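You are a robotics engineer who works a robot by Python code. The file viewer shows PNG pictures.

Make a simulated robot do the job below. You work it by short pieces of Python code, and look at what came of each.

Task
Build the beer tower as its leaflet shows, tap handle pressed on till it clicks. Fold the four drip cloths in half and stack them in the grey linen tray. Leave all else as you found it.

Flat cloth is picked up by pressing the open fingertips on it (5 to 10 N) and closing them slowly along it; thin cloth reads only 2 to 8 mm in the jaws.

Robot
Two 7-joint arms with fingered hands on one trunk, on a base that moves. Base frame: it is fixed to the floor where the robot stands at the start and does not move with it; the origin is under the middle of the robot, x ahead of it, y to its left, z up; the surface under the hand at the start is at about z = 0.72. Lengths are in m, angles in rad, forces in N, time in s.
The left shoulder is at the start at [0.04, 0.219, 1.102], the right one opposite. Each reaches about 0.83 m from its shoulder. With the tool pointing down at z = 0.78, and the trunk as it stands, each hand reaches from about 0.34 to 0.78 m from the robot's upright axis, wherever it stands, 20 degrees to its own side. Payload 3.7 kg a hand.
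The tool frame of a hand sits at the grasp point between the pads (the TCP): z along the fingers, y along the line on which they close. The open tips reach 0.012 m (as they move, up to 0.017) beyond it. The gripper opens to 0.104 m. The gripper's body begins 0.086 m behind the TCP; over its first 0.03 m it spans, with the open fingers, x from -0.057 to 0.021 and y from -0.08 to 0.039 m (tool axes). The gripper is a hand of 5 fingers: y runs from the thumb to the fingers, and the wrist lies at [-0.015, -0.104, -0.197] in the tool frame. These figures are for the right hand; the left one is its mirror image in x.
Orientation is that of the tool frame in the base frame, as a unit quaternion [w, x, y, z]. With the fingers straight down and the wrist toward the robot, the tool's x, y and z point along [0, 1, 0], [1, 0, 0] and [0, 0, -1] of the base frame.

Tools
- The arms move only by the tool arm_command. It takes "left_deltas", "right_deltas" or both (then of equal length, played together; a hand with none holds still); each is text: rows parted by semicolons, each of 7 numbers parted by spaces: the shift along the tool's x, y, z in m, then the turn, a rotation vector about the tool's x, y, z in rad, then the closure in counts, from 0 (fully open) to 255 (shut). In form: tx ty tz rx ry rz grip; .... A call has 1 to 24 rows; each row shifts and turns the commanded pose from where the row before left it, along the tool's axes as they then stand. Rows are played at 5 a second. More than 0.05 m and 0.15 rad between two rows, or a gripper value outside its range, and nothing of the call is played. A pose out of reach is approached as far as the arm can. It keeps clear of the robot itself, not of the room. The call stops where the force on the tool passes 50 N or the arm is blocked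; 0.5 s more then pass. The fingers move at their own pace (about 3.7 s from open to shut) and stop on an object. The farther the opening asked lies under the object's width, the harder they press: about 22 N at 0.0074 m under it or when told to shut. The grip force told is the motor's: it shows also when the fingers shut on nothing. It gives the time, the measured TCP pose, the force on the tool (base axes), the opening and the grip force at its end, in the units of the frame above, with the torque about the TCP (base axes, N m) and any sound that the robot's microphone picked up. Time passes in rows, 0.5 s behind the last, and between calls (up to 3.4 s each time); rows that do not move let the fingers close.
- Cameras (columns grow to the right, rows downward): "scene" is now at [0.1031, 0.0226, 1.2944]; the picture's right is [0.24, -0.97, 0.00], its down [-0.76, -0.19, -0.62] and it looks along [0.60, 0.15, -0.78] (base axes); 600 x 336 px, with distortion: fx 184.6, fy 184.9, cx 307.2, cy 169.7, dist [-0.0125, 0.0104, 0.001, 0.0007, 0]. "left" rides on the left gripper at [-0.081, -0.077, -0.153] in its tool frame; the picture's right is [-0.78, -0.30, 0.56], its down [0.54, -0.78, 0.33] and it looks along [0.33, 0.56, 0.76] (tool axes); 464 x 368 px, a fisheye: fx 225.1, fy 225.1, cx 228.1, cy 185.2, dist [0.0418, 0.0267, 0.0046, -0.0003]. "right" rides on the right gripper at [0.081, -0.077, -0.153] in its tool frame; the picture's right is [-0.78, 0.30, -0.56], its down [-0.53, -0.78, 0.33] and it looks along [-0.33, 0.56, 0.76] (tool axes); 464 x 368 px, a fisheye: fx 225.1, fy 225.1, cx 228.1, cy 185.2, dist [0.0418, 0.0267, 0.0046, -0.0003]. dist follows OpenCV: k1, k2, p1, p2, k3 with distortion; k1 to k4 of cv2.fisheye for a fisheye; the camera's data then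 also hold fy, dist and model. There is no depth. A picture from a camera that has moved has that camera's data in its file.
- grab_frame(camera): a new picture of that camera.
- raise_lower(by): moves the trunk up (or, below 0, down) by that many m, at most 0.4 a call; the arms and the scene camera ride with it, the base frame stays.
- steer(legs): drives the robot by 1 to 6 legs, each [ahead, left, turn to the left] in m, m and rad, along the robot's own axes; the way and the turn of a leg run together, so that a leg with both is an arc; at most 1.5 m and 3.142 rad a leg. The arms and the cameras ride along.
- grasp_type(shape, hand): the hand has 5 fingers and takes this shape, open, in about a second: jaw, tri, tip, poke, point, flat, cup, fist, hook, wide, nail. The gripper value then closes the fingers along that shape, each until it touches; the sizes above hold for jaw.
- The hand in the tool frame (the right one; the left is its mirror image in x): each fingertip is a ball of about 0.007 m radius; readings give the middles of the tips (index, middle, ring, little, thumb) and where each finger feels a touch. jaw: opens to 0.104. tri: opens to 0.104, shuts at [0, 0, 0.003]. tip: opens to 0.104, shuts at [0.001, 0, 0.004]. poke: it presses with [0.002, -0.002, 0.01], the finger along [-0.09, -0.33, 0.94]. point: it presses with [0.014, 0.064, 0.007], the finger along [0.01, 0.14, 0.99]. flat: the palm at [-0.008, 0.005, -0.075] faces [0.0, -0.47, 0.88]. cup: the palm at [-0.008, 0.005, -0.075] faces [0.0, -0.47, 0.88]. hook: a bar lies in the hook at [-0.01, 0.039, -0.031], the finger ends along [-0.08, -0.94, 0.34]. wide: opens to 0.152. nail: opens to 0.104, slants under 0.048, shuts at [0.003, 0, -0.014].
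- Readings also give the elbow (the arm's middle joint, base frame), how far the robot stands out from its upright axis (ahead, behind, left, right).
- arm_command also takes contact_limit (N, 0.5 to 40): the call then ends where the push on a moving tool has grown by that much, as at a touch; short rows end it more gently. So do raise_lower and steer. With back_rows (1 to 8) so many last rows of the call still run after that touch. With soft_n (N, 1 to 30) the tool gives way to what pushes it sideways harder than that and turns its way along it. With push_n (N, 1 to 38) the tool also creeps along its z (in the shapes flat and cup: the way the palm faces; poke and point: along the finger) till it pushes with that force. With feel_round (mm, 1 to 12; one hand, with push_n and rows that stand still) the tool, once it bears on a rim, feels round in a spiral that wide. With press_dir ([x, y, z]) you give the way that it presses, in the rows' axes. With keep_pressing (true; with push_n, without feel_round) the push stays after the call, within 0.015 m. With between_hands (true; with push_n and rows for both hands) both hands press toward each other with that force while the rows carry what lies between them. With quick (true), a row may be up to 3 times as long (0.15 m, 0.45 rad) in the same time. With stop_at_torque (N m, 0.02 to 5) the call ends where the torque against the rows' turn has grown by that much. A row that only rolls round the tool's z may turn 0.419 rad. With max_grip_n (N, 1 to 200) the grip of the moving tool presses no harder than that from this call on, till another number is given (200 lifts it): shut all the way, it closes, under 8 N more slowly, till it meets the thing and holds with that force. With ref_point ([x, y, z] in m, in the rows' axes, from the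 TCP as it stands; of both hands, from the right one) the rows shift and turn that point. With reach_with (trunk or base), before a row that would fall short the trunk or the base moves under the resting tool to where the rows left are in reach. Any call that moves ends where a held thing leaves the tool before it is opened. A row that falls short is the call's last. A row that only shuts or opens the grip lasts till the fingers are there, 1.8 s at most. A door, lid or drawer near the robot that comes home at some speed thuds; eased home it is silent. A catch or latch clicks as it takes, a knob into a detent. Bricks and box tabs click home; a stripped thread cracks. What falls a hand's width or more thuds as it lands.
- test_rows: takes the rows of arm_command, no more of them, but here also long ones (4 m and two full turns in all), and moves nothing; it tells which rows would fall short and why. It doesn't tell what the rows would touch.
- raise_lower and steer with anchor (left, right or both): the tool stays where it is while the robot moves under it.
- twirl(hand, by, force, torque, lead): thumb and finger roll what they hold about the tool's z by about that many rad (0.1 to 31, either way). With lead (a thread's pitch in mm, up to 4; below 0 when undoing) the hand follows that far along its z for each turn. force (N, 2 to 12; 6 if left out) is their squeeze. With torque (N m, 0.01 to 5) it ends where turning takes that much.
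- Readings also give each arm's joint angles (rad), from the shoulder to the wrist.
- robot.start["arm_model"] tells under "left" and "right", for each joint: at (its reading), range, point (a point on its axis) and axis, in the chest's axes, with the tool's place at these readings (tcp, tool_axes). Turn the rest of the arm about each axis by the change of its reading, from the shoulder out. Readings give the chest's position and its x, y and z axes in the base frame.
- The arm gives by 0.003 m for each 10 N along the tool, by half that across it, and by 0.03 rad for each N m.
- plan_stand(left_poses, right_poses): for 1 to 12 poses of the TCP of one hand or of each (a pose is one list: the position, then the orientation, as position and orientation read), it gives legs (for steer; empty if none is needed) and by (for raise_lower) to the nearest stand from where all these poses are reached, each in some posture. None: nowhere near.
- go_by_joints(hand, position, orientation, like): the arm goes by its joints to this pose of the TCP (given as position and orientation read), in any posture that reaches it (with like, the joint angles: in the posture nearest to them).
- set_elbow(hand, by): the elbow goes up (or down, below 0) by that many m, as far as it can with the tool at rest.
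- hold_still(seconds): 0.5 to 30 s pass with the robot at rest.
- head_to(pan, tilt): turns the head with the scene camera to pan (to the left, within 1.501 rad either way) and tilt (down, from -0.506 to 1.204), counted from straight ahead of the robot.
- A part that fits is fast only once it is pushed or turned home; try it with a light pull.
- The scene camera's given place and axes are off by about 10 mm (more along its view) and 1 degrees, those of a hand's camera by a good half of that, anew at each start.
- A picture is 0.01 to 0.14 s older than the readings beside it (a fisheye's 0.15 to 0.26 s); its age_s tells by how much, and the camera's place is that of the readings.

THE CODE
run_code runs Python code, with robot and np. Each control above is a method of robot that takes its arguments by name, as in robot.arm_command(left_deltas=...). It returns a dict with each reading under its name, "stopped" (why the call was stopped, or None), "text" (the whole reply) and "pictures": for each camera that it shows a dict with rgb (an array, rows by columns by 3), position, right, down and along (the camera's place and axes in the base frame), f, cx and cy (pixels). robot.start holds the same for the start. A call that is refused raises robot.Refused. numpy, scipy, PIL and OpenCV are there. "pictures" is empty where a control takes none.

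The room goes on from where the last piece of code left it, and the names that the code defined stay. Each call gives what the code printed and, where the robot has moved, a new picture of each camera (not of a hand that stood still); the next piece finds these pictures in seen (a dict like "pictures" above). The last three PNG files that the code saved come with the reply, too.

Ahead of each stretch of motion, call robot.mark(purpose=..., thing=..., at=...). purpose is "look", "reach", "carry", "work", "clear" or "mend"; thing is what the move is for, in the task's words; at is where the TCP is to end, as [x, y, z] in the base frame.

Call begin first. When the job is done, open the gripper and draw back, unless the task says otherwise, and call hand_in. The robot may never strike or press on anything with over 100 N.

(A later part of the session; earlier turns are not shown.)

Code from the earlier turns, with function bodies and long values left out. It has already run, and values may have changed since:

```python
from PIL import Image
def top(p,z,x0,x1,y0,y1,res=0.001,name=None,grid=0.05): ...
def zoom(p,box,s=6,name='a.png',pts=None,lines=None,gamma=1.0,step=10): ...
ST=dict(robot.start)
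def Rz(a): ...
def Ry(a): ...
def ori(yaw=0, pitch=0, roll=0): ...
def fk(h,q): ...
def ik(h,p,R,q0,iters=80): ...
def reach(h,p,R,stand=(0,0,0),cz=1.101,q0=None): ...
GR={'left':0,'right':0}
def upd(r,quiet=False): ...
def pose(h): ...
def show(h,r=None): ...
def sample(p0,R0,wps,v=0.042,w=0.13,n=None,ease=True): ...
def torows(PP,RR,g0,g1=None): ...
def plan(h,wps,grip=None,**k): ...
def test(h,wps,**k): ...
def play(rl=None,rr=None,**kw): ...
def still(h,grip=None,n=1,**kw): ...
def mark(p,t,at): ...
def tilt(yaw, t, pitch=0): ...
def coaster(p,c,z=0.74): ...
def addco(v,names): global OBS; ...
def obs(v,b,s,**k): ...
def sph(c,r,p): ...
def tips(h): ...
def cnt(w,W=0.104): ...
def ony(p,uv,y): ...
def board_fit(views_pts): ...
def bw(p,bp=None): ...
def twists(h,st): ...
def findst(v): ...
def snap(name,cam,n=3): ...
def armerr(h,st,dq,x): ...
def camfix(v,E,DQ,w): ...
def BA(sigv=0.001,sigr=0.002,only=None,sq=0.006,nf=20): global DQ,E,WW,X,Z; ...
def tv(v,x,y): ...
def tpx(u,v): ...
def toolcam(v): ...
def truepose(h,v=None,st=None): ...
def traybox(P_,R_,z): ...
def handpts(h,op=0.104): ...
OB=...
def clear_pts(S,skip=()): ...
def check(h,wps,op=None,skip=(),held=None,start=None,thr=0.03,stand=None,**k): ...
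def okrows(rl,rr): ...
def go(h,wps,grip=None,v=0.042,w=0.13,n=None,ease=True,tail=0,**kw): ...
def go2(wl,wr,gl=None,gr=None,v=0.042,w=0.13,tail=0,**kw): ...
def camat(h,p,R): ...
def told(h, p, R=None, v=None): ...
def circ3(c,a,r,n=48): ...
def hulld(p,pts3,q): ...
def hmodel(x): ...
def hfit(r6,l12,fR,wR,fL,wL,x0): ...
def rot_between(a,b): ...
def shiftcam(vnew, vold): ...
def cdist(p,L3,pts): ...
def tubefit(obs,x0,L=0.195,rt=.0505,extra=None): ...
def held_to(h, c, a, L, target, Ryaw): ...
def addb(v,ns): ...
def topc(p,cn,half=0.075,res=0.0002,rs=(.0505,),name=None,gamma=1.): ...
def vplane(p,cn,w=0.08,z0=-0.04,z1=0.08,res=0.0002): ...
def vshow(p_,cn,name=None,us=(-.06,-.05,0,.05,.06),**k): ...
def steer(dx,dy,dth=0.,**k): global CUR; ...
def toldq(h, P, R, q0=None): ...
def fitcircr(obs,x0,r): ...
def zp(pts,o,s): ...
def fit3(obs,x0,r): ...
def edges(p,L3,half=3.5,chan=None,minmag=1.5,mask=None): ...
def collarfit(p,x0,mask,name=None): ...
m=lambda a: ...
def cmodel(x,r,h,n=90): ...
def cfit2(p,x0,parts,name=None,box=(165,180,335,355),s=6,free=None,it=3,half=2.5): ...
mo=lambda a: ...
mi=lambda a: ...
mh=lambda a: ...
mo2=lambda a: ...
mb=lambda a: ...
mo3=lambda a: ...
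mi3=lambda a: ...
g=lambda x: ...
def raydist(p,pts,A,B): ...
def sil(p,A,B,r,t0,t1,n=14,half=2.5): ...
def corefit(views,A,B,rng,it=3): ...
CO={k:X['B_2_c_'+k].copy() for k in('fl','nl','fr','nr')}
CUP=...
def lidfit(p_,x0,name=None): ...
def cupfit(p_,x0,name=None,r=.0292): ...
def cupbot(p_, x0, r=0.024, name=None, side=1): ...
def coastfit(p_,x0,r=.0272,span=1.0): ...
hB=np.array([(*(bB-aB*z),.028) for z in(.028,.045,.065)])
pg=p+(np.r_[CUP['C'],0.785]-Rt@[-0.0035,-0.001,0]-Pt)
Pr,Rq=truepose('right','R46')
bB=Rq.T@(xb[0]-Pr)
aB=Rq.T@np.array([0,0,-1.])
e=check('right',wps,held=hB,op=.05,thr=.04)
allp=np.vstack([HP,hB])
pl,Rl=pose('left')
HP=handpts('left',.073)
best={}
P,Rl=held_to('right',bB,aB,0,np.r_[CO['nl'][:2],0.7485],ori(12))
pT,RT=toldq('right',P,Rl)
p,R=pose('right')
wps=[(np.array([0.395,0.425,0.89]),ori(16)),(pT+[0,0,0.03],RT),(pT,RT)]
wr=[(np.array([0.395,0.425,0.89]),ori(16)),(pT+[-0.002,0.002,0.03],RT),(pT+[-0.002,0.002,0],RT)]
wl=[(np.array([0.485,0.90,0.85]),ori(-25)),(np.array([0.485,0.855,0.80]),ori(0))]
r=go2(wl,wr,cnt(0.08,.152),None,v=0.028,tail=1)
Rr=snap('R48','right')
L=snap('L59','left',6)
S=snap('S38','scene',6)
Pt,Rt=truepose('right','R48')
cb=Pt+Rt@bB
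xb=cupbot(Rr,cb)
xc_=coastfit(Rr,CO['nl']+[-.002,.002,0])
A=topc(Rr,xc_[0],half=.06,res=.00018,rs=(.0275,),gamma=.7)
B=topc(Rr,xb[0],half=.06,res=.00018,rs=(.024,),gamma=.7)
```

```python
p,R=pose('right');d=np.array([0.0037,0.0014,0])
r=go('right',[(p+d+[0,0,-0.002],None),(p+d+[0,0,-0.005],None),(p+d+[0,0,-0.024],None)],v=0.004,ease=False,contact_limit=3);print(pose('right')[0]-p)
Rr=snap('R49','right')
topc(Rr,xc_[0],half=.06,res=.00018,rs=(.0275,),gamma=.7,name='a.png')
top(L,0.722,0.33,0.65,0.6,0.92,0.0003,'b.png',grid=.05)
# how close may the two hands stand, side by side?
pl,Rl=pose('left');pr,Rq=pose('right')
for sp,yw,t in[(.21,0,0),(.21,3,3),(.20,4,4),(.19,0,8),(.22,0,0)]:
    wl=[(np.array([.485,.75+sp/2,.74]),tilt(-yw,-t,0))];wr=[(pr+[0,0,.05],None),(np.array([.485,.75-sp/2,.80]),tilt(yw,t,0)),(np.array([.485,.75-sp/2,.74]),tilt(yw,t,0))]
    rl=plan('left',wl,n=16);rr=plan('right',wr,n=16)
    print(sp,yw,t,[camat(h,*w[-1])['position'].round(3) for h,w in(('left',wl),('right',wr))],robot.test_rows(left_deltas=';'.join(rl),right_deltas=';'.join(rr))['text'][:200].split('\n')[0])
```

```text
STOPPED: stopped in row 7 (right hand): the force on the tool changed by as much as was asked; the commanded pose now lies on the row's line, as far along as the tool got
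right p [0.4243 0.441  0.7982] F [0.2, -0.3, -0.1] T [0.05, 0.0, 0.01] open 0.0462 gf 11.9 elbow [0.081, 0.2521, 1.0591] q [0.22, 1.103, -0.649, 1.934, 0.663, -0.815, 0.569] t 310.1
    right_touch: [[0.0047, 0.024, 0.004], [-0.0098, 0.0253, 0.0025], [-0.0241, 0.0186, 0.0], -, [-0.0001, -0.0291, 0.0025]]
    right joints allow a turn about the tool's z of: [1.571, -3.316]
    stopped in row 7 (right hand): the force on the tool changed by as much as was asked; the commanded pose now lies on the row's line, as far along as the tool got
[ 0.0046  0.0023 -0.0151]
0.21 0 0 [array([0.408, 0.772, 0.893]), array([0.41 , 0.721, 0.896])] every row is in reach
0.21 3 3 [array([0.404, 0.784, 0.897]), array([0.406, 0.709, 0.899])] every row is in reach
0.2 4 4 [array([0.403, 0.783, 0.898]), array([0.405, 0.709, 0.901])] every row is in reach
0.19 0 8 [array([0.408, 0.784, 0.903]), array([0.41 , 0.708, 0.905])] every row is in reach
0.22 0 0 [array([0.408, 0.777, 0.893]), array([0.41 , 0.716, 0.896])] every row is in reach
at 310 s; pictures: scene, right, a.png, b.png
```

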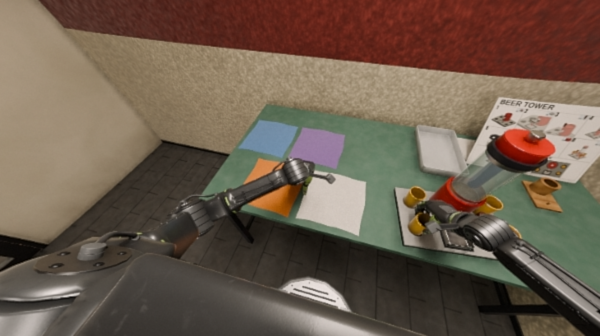

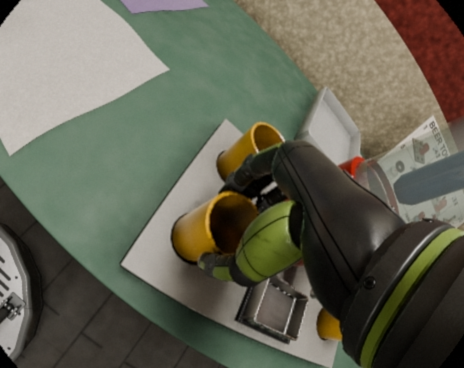

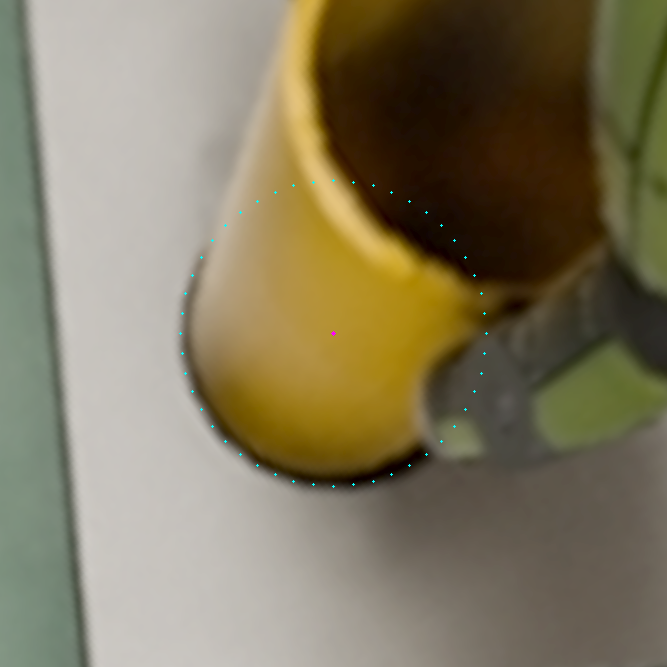

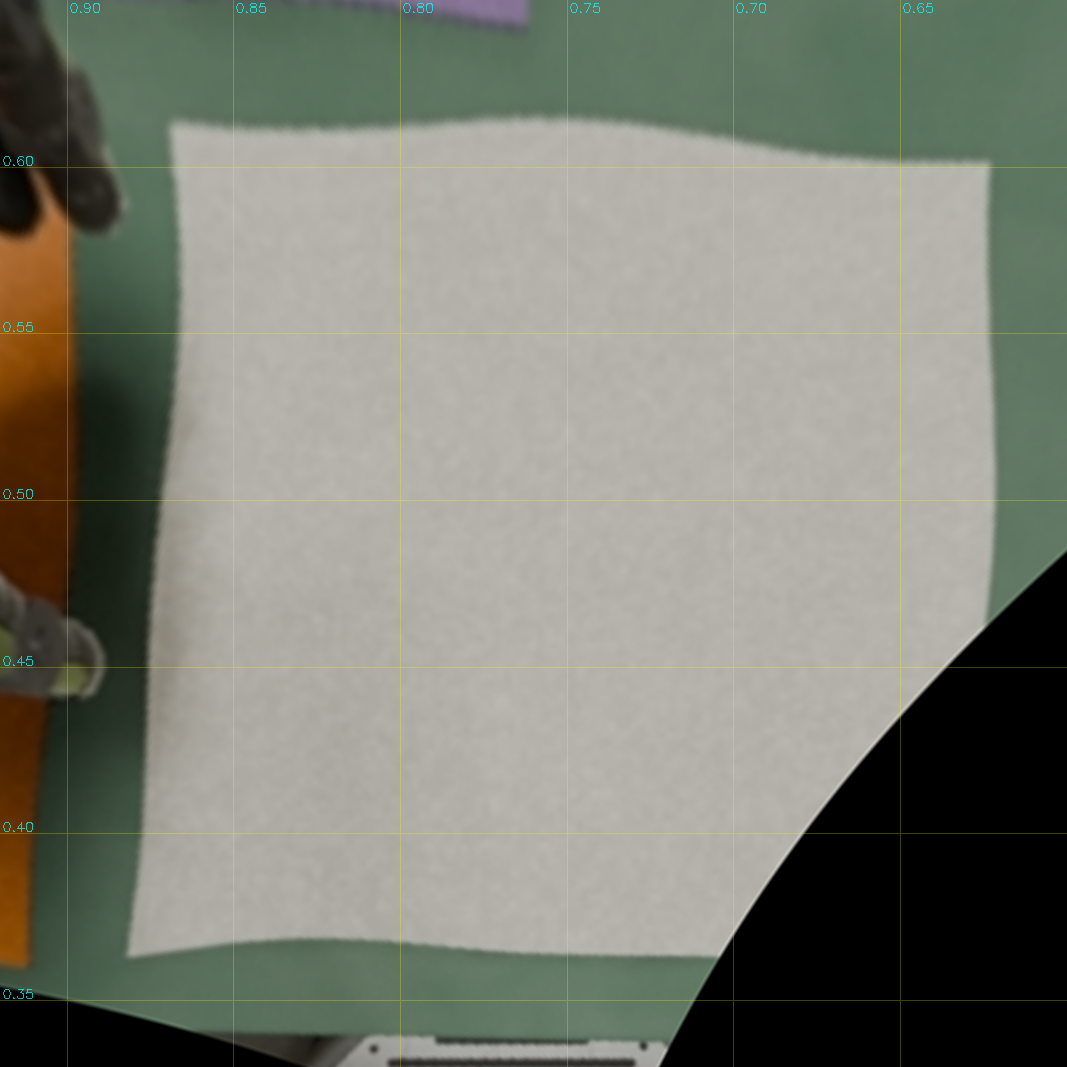

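```python
OB['cupC']=(*CO['nl'][:2],.03,.73,.815)
pl,Rl=pose('left');pr,Rq=pose('right')
wl=[(np.array([.485,.75+.06,.74]),ori(0))];wr=[(pr+[0,0,.05],None),(np.array([.485,.75-.06,.80]),ori(0)),(np.array([.485,.75-.06,.74]),ori(0))]
print('too close:',robot.test_rows(left_deltas=';'.join(plan('left',wl,n=16)),right_deltas=';'.join(plan('right',wr,n=16)))['text'][:300].split('\n')[0])
def foldposes(cx,cy,ang,dx,z,pitch=1.,sp=.198,t=5.):
    u=Rz(ang)@[1,0,0];v=Rz(ang)@[0,1,0];c=np.array([cx,cy,z])+u*dx;out={}
    for h,s in(('left',1),('right',-1)):
        R=Rz(ang)@ori(0,pitch)@Ry(-s*t);out[h]=toldq(h,c+v*s*sp/2,R)
    return out
CW=(0.484,0.7515,-2.7)
F=foldposes(*CW,0,0.765);print(F['left'][0],F['right'][0])
mark('clear','cup',(pr+[0,0,0.045]).round(4).tolist())
r=still('right',cnt(0.07,.152),n=1)
wr=[(pr+[0,0,.04],None),(np.array([0.45,0.54,0.865]),ori(5)),(F['right'][0]+[0,-0.01,0.04],F['right'][1]),F['right']]
wl=[F['left']]
check('right',wr,op=.07,thr=.04)
mark('reach','white drip cloth',F['right'][0].round(4).tolist())
r=go2(wl,wr,cnt(0.066,.152),cnt(0.066,.152),v=0.035,tail=1)
Rr=snap('R50','right');L=snap('L60','left');S=snap('S39','scene')
A=top(L,0.722,0.33,0.65,0.6,0.92,0.00045,None);B=top(Rr,0.722,0.33,0.65,0.6,0.92,0.00045,None)
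Image.fromarray(np.hstack([A,B])).save('a.png')
print(truepose('left','L60')[0],truepose('right','R50')[0],ST['left_fingertips'],ST['right_fingertips'])
```

```text
too close: every row is in reach
[0.4871 0.8447 0.7662] [0.4797 0.6545 0.7649]
right p [0.4239 0.4405 0.7978] F [0.1, -0.1, -0.4] T [0.03, -0.01, 0.0] open 0.0707 gf 0.1 elbow [0.08, 0.2519, 1.059] q [0.218, 1.105, -0.649, 1.932, 0.663, -0.813, 0.569] t 311.4
    left_mean force: [0.04, 0.17, 0.74]
    right_mean force: [0.16, -0.11, -0.14]
    right joints allow a turn about the tool's z of: [1.571, -3.316]
right n 16 ik err 0.0 q [ 0.53  0.48 -1.01  1.72  0.16 -1.2   1.11] elbow [0.189 0.396 0.96 ] {'hand-table': (0.032, 16), 'hand-cupD': (0.024, 0), 'hand-cupC': (0.001, 0)}
left p [0.4875 0.8444 0.7658] F [0.0, 0.4, 1.0] T [-0.01, 0.08, -0.05] open 0.066 gf 0.1 elbow [0.1788, 1.0999, 0.956] q [0.49, 0.476, -0.92, 1.7, 0.211, -1.122, 0.932] t 314.7
right p [0.4802 0.6536 0.7636] F [-0.4, -0.2, 0.1] T [0.02, -0.06, -0.02] open 0.0668 gf 0.1 elbow [0.1688, 0.414, 0.9429] q [0.44, 0.422, -0.873, 1.717, 0.11, -1.22, 0.998] t 314.7
    left joints allow a turn about the tool's z of: [2.793, -1.92]
    right joints allow a turn about the tool's z of: [1.745, -3.491]
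[0.4891 0.8501 0.7645] [0.4798 0.6517 0.7637] [[-0.0059, 0.0405, 0.0041], [0.0116, 0.0404, 0.0043], [0.0277, 0.0407, 0.0008], [0.0422, 0.0436, -0.0113], [-0.0001, -0.0411, 0.0028]] [[0.006, 0.0401, 0.0041], [-0.0107, 0.0399, 0.0041], [-0.0273, 0.0414, 0.0001], [-0.0432, 0.0426, -0.0125], [0.0002, -0.0415, 0.0031]]
at 315 s; pictures: scene, right, left, a.png
```

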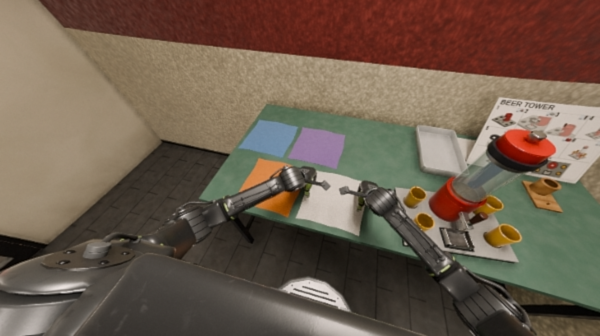

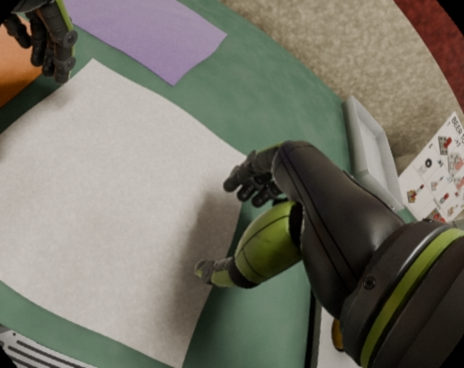

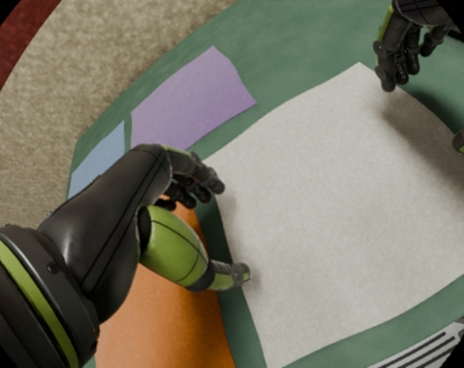

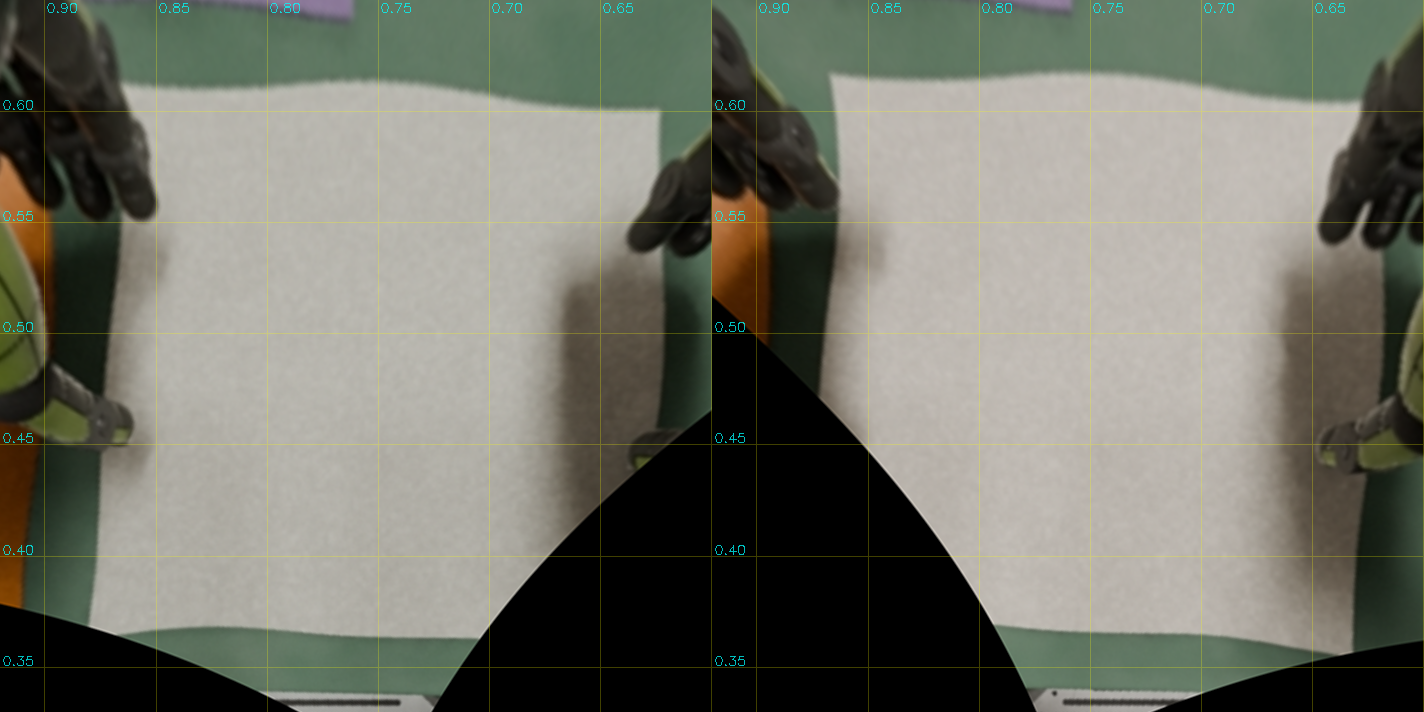

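```python
def shift2(dl,dr,**k):
    return go2([(pose('left')[0]+np.array(dl),None)],[(pose('right')[0]+np.array(dr),None)],**k)
def pinchrows(h,n=12,pre=4,post=2):
    g0=GR[h];return ['0 0 0 0 0 0 %d'%g for g in [g0]*pre+list(np.linspace(g0,255,n+1)[1:].round().astype(int))+[255]*post]
r=shift2([-0.0005,-0.005,0.7355-0.7645],[0.002,-0.002,0.7355-0.7637],v=0.015)
mark('work','white drip cloth',pose('left')[0].round(4).tolist())
r=play(['0 0 0 0 0 0 %d'%GR['left']]*4,['0 0 0 0 0 0 %d'%GR['right']]*4,push_n=7,max_grip_n=200);show('left');show('right',r)
print(ST['left_fingertips'],ST['right_fingertips'])
```

```text
left p [0.4862 0.8395 0.7365] F [0.1, 0.3, 0.7] T [0.0, 0.06, -0.04] open 0.066 gf 0.0 elbow [0.1731, 1.0899, 0.9479] q [0.463, 0.443, -0.934, 1.62, 0.164, -1.047, 0.942] t 315.9
right p [0.4823 0.6518 0.7354] F [-0.5, 0.1, 0.2] T [-0.02, -0.06, -0.04] open 0.0668 gf 0.1 elbow [0.1638, 0.419, 0.9378] q [0.417, 0.405, -0.881, 1.632, 0.079, -1.134, 1.005] t 315.9
    left joints allow a turn about the tool's z of: [2.443, -2.443]
    right joints allow a turn about the tool's z of: [2.443, -2.618]
left p [0.4871 0.8386 0.7322] F [0.1, 1.2, 7.9] T [0.07, 0.29, -0.04] open 0.0655 gf 0.0 elbow [0.174, 1.0871, 0.9469] q [0.463, 0.435, -0.934, 1.593, 0.164, -1.033, 0.939] t 317.2
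right p [0.4835 0.6526 0.7333] F [-1.5, -1.6, 7.5] T [-0.04, -0.02, -0.04] open 0.0668 gf 0.1 elbow [0.1649, 0.4209, 0.9378] q [0.421, 0.398, -0.88, 1.613, 0.079, -1.126, 1.002] t 317.2
    left_mean force: [0.23, 0.71, 4.16]
    right_mean force: [-0.67, -1.22, 5.49]
    left joints allow a turn about the tool's z of: [0.873, -2.269]
    right joints allow a turn about the tool's z of: [2.269, -2.443]
[[-0.0059, 0.0405, 0.0041], [0.0116, 0.0404, 0.0043], [0.0277, 0.0407, 0.0008], [0.0422, 0.0436, -0.0113], [0.0014, -0.0406, 0.0024]] [[0.006, 0.0401, 0.0041], [-0.0105, 0.0389, 0.0042], [-0.0273, 0.0414, 0.0001], [-0.0432, 0.0426, -0.0125], [-0.001, -0.0423, 0.0023]]
at 317 s; pictures: scene, right, left
```

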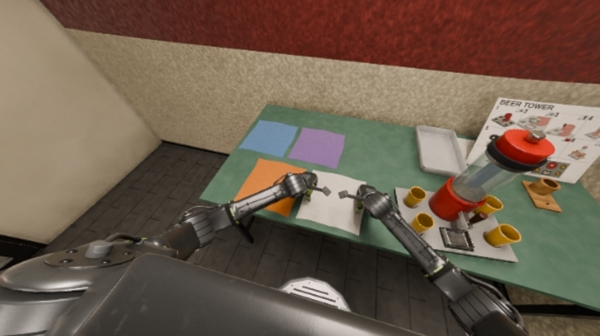

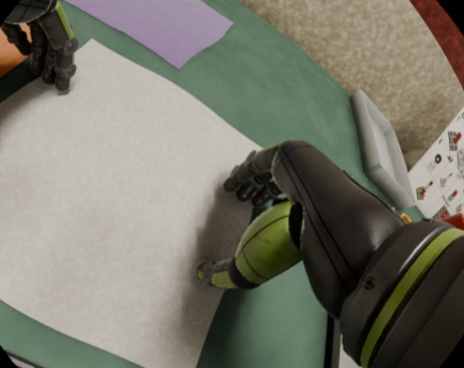

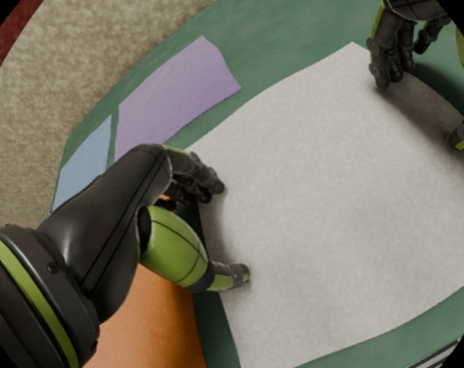

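```python
rl=pinchrows('left',pre=3);rr=pinchrows('right',pre=3)
rl[0]='0 0 0 0.015 0 0 %d'%GR['left']
r=play(rl,rr,push_n=7);show('left');show('right',r)
print(ST['left_fingertips'],ST['right_fingertips'])
Rr=snap('R51','right');L=snap('L61','left');S=snap('S40','scene')
A=top(L,0.722,0.33,0.65,0.6,0.92,0.00045,None);B=top(Rr,0.722,0.33,0.65,0.6,0.92,0.00045,None)
Image.fromarray(np.hstack([A,B])).save('a.png')
zoom(S,(280,160,400,245),9,'b.png');
```

```text
STOPPED: stopped in row 4 (right hand): the held thing left the tool; the commanded pose is now the measured one
left p [0.4886 0.8384 0.7317] F [0.4, -0.2, 1.0] T [0.04, 0.0, -0.02] open 0.04 gf 11.6 elbow [0.1761, 1.087, 0.9481] q [0.471, 0.433, -0.935, 1.588, 0.18, -1.038, 0.925] t 318.7
right p [0.4825 0.6528 0.7338] F [-1.6, 0.2, 2.5] T [-0.03, -0.14, -0.05] open 0.0607 gf 0.2 elbow [0.1641, 0.42, 0.9371] q [0.415, 0.401, -0.88, 1.623, 0.08, -1.127, 1.002] t 318.7
    left_mean force: [-0.73, 1.39, 6.5]
    right_mean force: [-2.51, -0.48, 5.78]
    left joints allow a turn about the tool's z of: [2.269, -2.269]
    right joints allow a turn about the tool's z of: [2.443, -2.618]
    stopped in row 4 (right hand): the held thing left the tool; the commanded pose is now the measured one
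[[-0.0062, 0.0253, 0.0029], [0.0111, 0.0302, 0.0025], [0.0269, 0.0279, 0.0003], [0.0445, 0.0298, -0.0121], [-0.0006, -0.0172, 0.0016]] [[0.006, 0.0378, 0.0038], [-0.011, 0.0372, 0.0034], [-0.0264, 0.0381, 0.0005], [-0.0432, 0.04, -0.0119], [0.0006, -0.0398, 0.0022]]
at 319 s; pictures: scene, right, left, a.png, b.png
```

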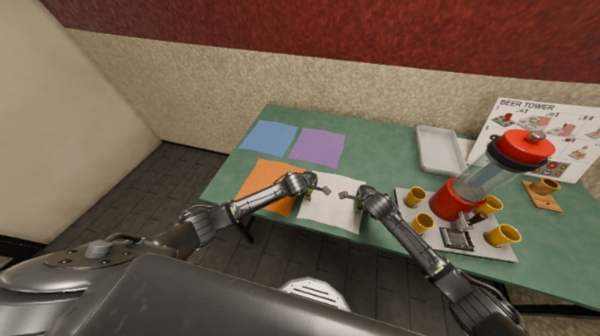

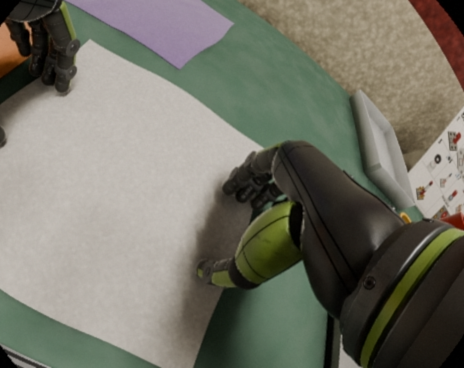

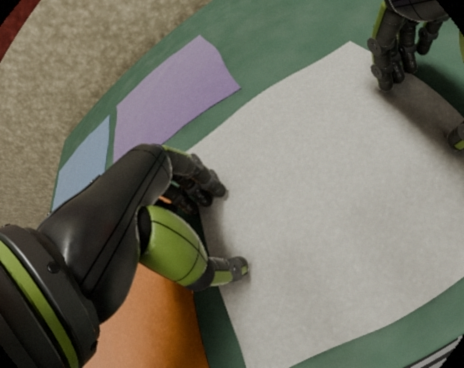

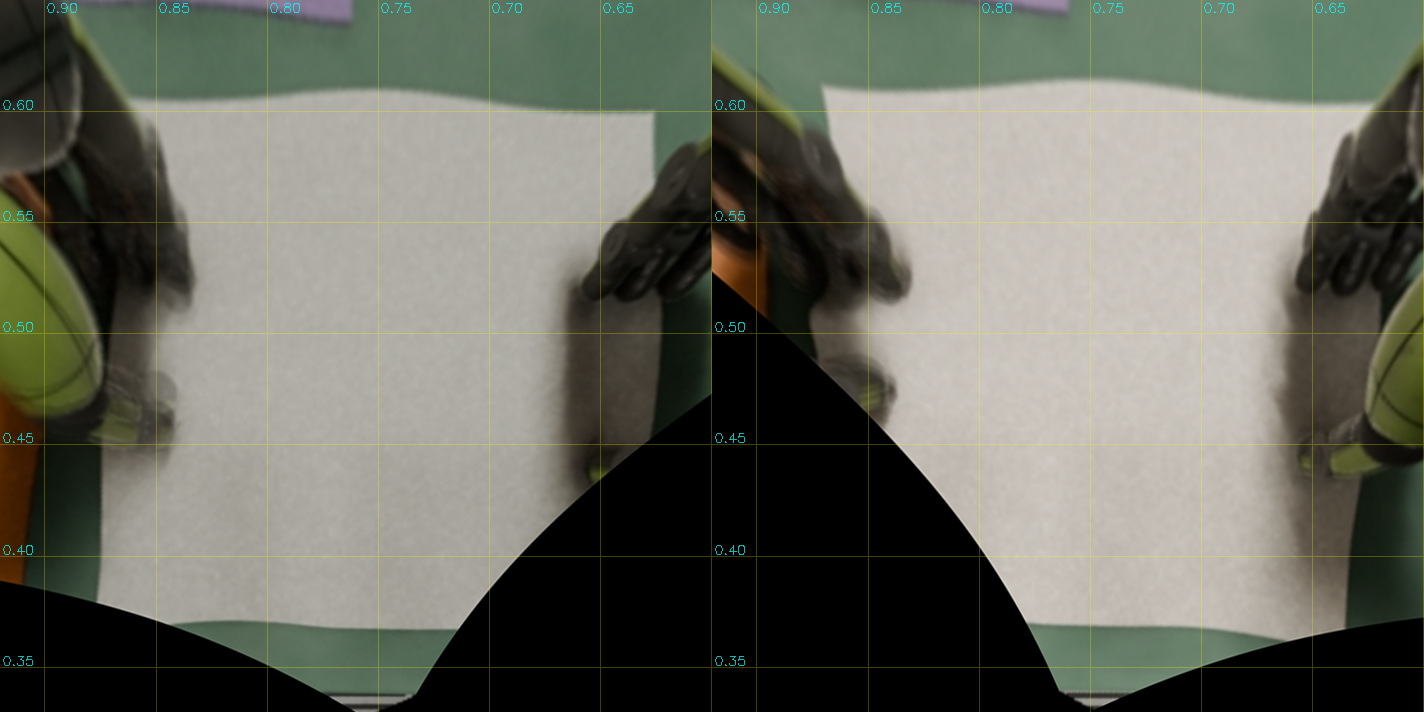

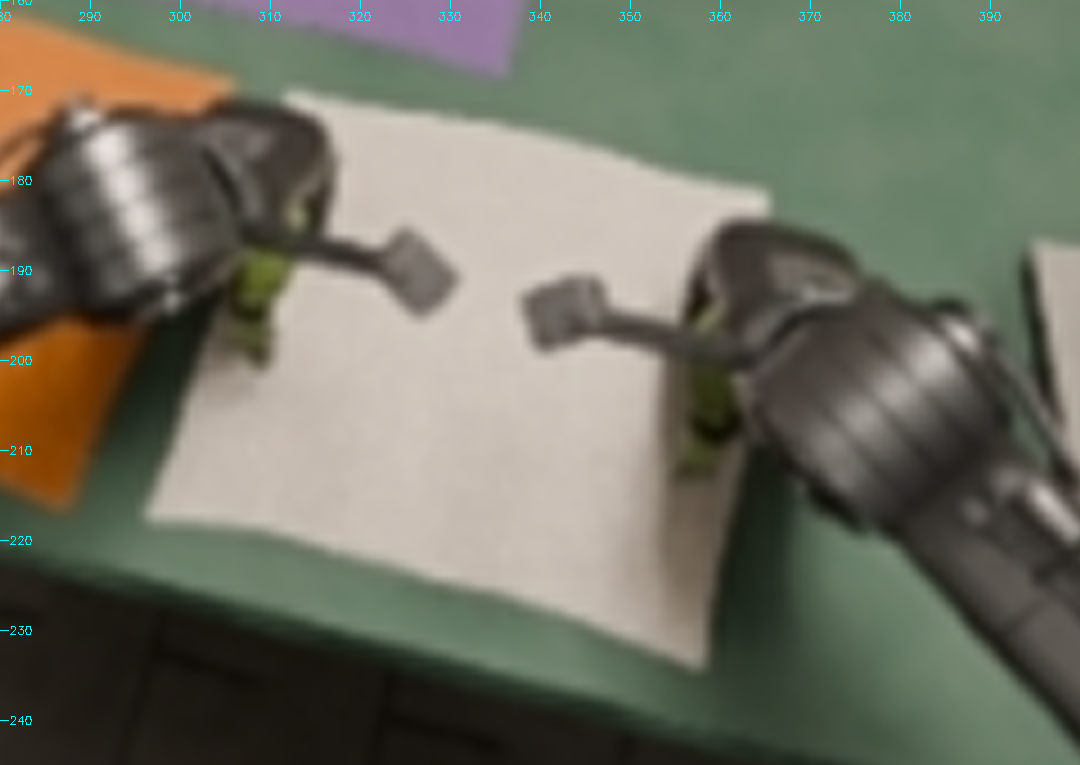

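```python
GR['left']=cnt(0.04,.152);GR['right']=cnt(0.0605,.152)
r=play(['0 0 0 0 0 0 %d'%GR['left']]*3,['0 0 0 0 0 0 %d'%GR['right']]*3,push_n=7);show('left');show('right',r)
print(ST['left_fingertips'],ST['right_fingertips'])
Rr=snap('R52','right');L=snap('L62','left')
A=top(L,0.722,0.33,0.65,0.6,0.92,0.00045,None);B=top(Rr,0.722,0.33,0.65,0.6,0.92,0.00045,None)
Image.fromarray(np.hstack([A,B])).save('a.png')
```

```text
STOPPED: stopped in row 3 (left hand): the held thing left the tool; the commanded pose is now the measured one
left p [0.4901 0.8381 0.7323] F [0.3, 0.8, 4.3] T [0.03, 0.09, -0.03] open 0.037 gf 0.0 elbow [0.177, 1.0851, 0.948] q [0.473, 0.429, -0.934, 1.585, 0.176, -1.037, 0.923] t 321.3
right p [0.482  0.653  0.7344] F [-1.2, 0.2, 1.6] T [-0.04, -0.08, -0.04] open 0.0592 gf 0.1 elbow [0.1641, 0.42, 0.9371] q [0.415, 0.4, -0.878, 1.627, 0.079, -1.131, 1.0] t 321.3
    left_mean force: [1.6, 0.12, 4.76]
    right_mean force: [-3.03, -0.28, 7.15]
    left joints allow a turn about the tool's z of: [2.269, -2.269]
    right joints allow a turn about the tool's z of: [2.443, -2.618]
    stopped in row 3 (left hand): the held thing left the tool; the commanded pose is now the measured one
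[[-0.0058, 0.0267, 0.0045], [0.0109, 0.025, 0.0043], [0.0284, 0.0279, -0.0002], [0.0445, 0.0298, -0.0121], [0.0003, -0.0264, 0.0036]] [[0.006, 0.0378, 0.0038], [-0.011, 0.0382, 0.0041], [-0.0264, 0.0381, 0.0005], [-0.0432, 0.04, -0.0119], [0.0001, -0.0365, 0.0028]]
at 321 s; pictures: scene, left, a.png
```

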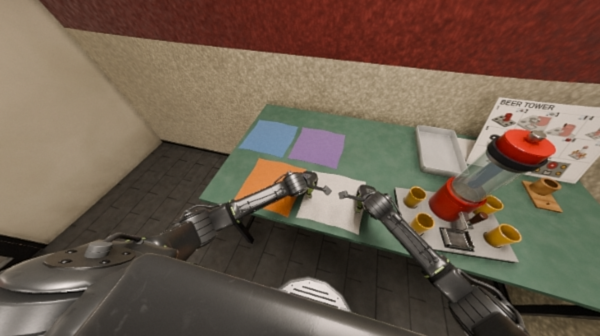

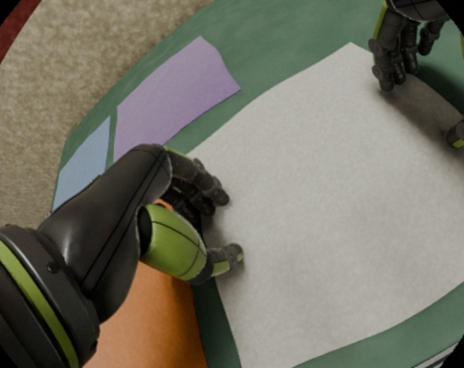

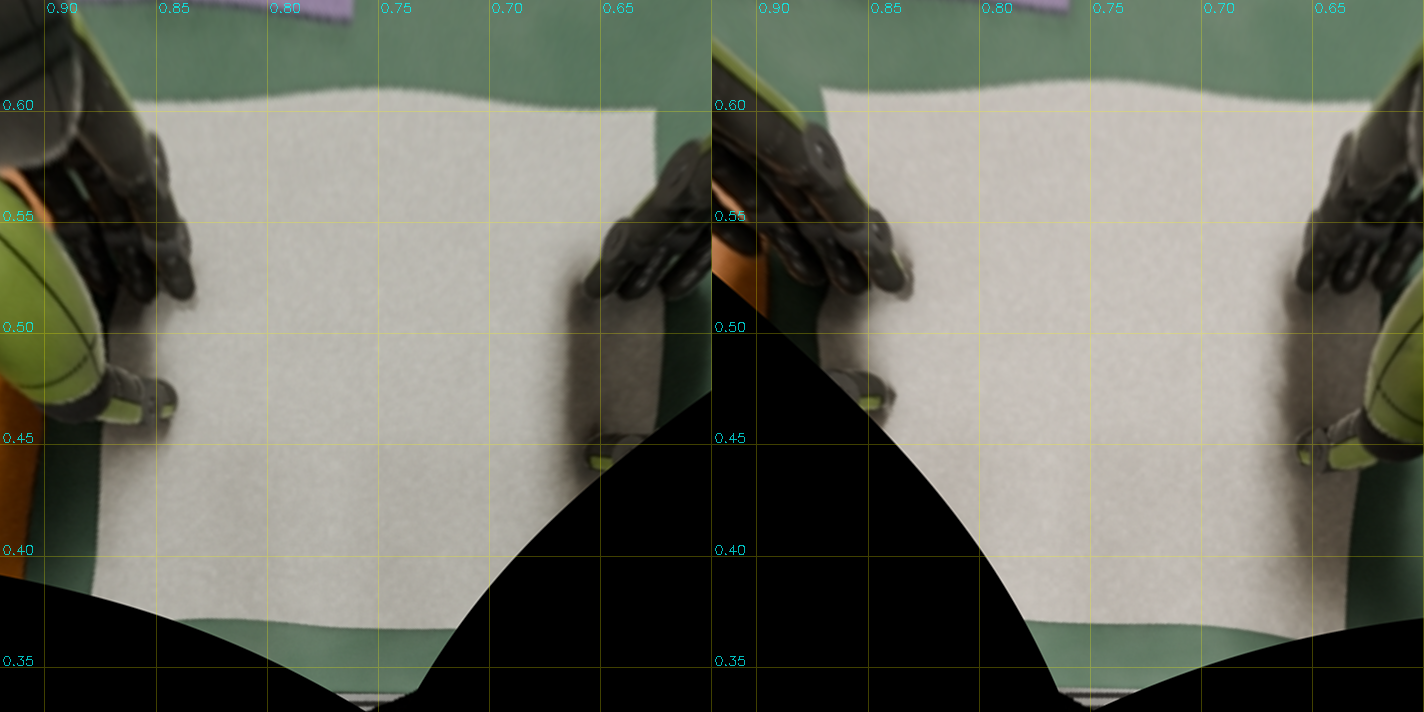

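```python
r=play(['0 0 0 0 0 0 %d'%GR['left']]*3,['0 0 0 0 0 0 %d'%GR['right']]*3,push_n=7);show('left');show('right',r)
if not r['stopped']:
    r=play(['0 0 0 0 0 0 255'],['0 0 0 0 0 0 255']);show('left');show('right',r)
    r=play(['0 0 0 0 0 0 255']*2,['0 0 0 0 0 0 255']*2);show('left');show('right',r)
print(ST['left_fingertips'],ST['right_fingertips'])
Rr=snap('R53','right');L=snap('L63','left');S=snap('S41','scene')
A=top(L,0.722,0.33,0.65,0.6,0.92,0.00045,None);B=top(Rr,0.722,0.33,0.65,0.6,0.92,0.00045,None)
Image.fromarray(np.hstack([A,B])).save('a.png')
zoom(S,(280,160,400,245),9,'b.png');
```

```text
left p [0.4892 0.8377 0.7327] F [-0.9, 1.1, 7.8] T [0.05, 0.23, -0.03] open 0.0408 gf 0.0 elbow [0.177, 1.0851, 0.948] q [0.473, 0.428, -0.934, 1.581, 0.178, -1.037, 0.922] t 322.4
right p [0.4827 0.6537 0.7336] F [-0.5, -0.6, 8.1] T [-0.08, 0.09, -0.1] open 0.0605 gf 0.1 elbow [0.164, 0.422, 0.937] q [0.417, 0.394, -0.878, 1.616, 0.079, -1.127, 1.0] t 322.4
    left_mean force: [-0.79, 1.12, 6.21]
    right_mean force: [-0.68, -0.18, 5.26]
    left joints allow a turn about the tool's z of: [2.269, -2.269]
    right joints allow a turn about the tool's z of: [2.269, -2.443]
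STOPPED: stopped in row 1 (left hand): the held thing left the tool; the commanded pose is now the measured one
left p [0.4899 0.8376 0.7315] F [-1.2, 0.0, 2.6] T [0.03, 0.03, -0.02] open 0.0 gf 11.7 elbow [0.176, 1.085, 0.9472] q [0.471, 0.428, -0.935, 1.583, 0.173, -1.033, 0.923] t 325.3
right p [0.4836 0.6537 0.7344] F [-1.2, 0.5, 3.5] T [0.01, -0.04, -0.06] open 0.015 gf 22.0 elbow [0.1651, 0.4221, 0.9371] q [0.419, 0.396, -0.876, 1.62, 0.082, -1.129, 0.997] t 325.3
    left_mean force: [0.89, 0.09, 5.92]
    right_mean force: [-0.28, -0.55, 7.63]
    left joints allow a turn about the tool's z of: [2.269, -2.269]
    right joints allow a turn about the tool's z of: [2.269, -2.618]
    stopped in row 1 (left hand): the held thing left the tool; the commanded pose is now the measured one
left p [0.4902 0.8378 0.7318] F [-0.1, 0.1, 2.1] T [0.03, 0.04, -0.03] open 0.0 gf 21.6 elbow [0.177, 1.0851, 0.947] q [0.471, 0.428, -0.934, 1.58, 0.173, -1.031, 0.922] t 326.4
right p [0.4836 0.6539 0.7363] F [-1.8, 0.5, 6.3] T [-0.04, -0.05, -0.08] open 0.0063 gf 21.8 elbow [0.1649, 0.421, 0.9381] q [0.421, 0.396, -0.876, 1.623, 0.084, -1.133, 0.997] t 326.4
    left_mean force: [0.07, 0.15, 1.7]
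    right_mean force: [-1.44, 0.88, 4.83]
    left joints allow a turn about the tool's z of: [2.269, -2.269]
    right joints allow a turn about the tool's z of: [2.269, -2.618]
[[-0.0062, -0.004, 0.0009], [0.0103, 0.0166, 0.0034], [0.0279, 0.0011, 0.0004], [0.0431, 0.0039, -0.0127], [0.0048, 0.0079, -0.001]] [[0.0075, -0.0003, 0.0037], [-0.0116, 0.0151, 0.002], [-0.0269, 0.0002, 0.0], [-0.043, 0.0021, -0.0114], [-0.0032, -0.005, -0.0012]]
at 326 s; pictures: scene, right, left, a.png, b.png
```

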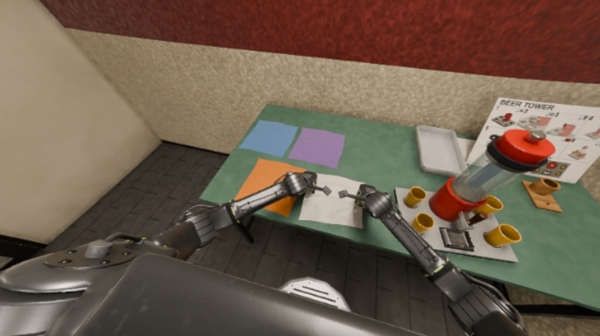

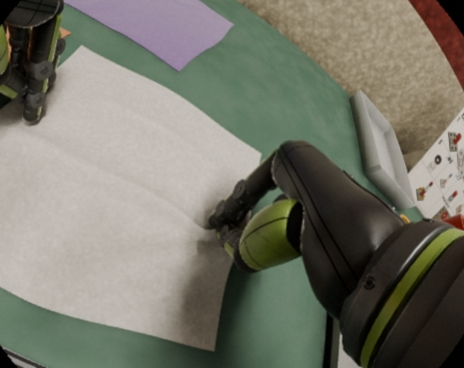

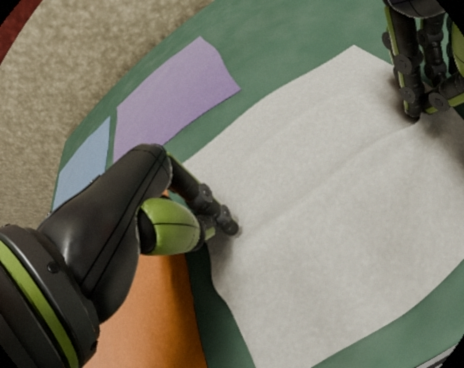

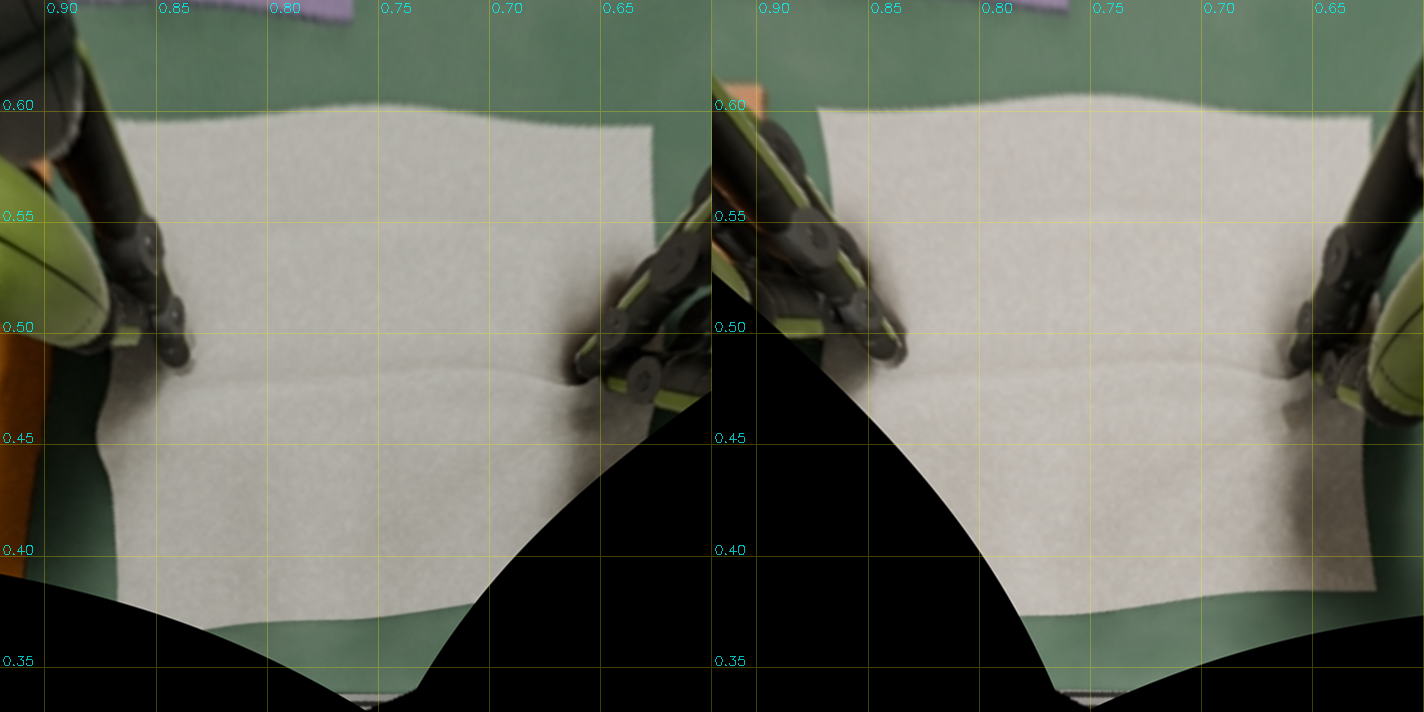

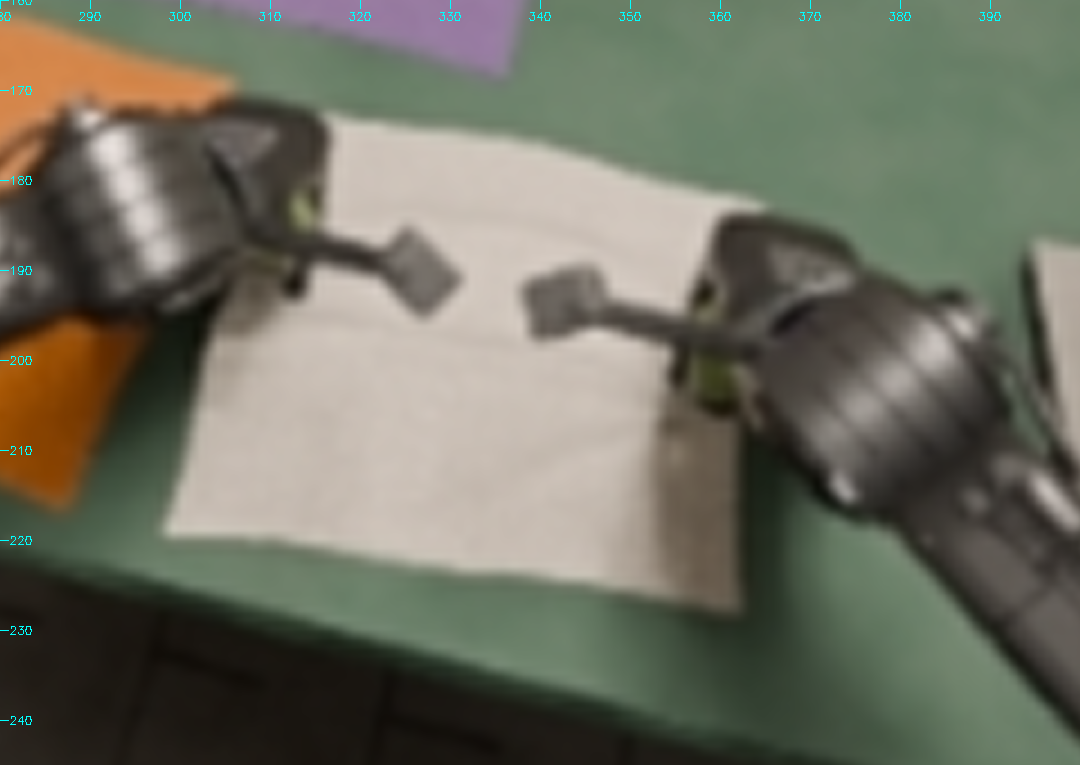

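```python
Rr=snap('R53','right',12);L=snap('L63','left',12)
def enh(im,lo=None,hi=None):
    g=im.astype(float);m=np.median(g[g.mean(2)>120].mean(1)) if (g.mean(2)>120).any() else 128
    return np.clip((g-(m-55))/(75)*255,0,255).astype(np.uint8)
A=top(L,0.722,0.33,0.65,0.6,0.92,0.00045,None,grid=0);B=top(Rr,0.722,0.33,0.65,0.6,0.92,0.00045,None,grid=0)
Image.fromarray(np.hstack([enh(A),enh(B)])).save('a.png')
zoom(Rr,(170,170,280,290),8,'b.png',gamma=.6);zoom(L,(170,170,280,320),7,'c.png',gamma=.6);
```

```text
at 326 s; pictures: a.png, b.png, c.png
```

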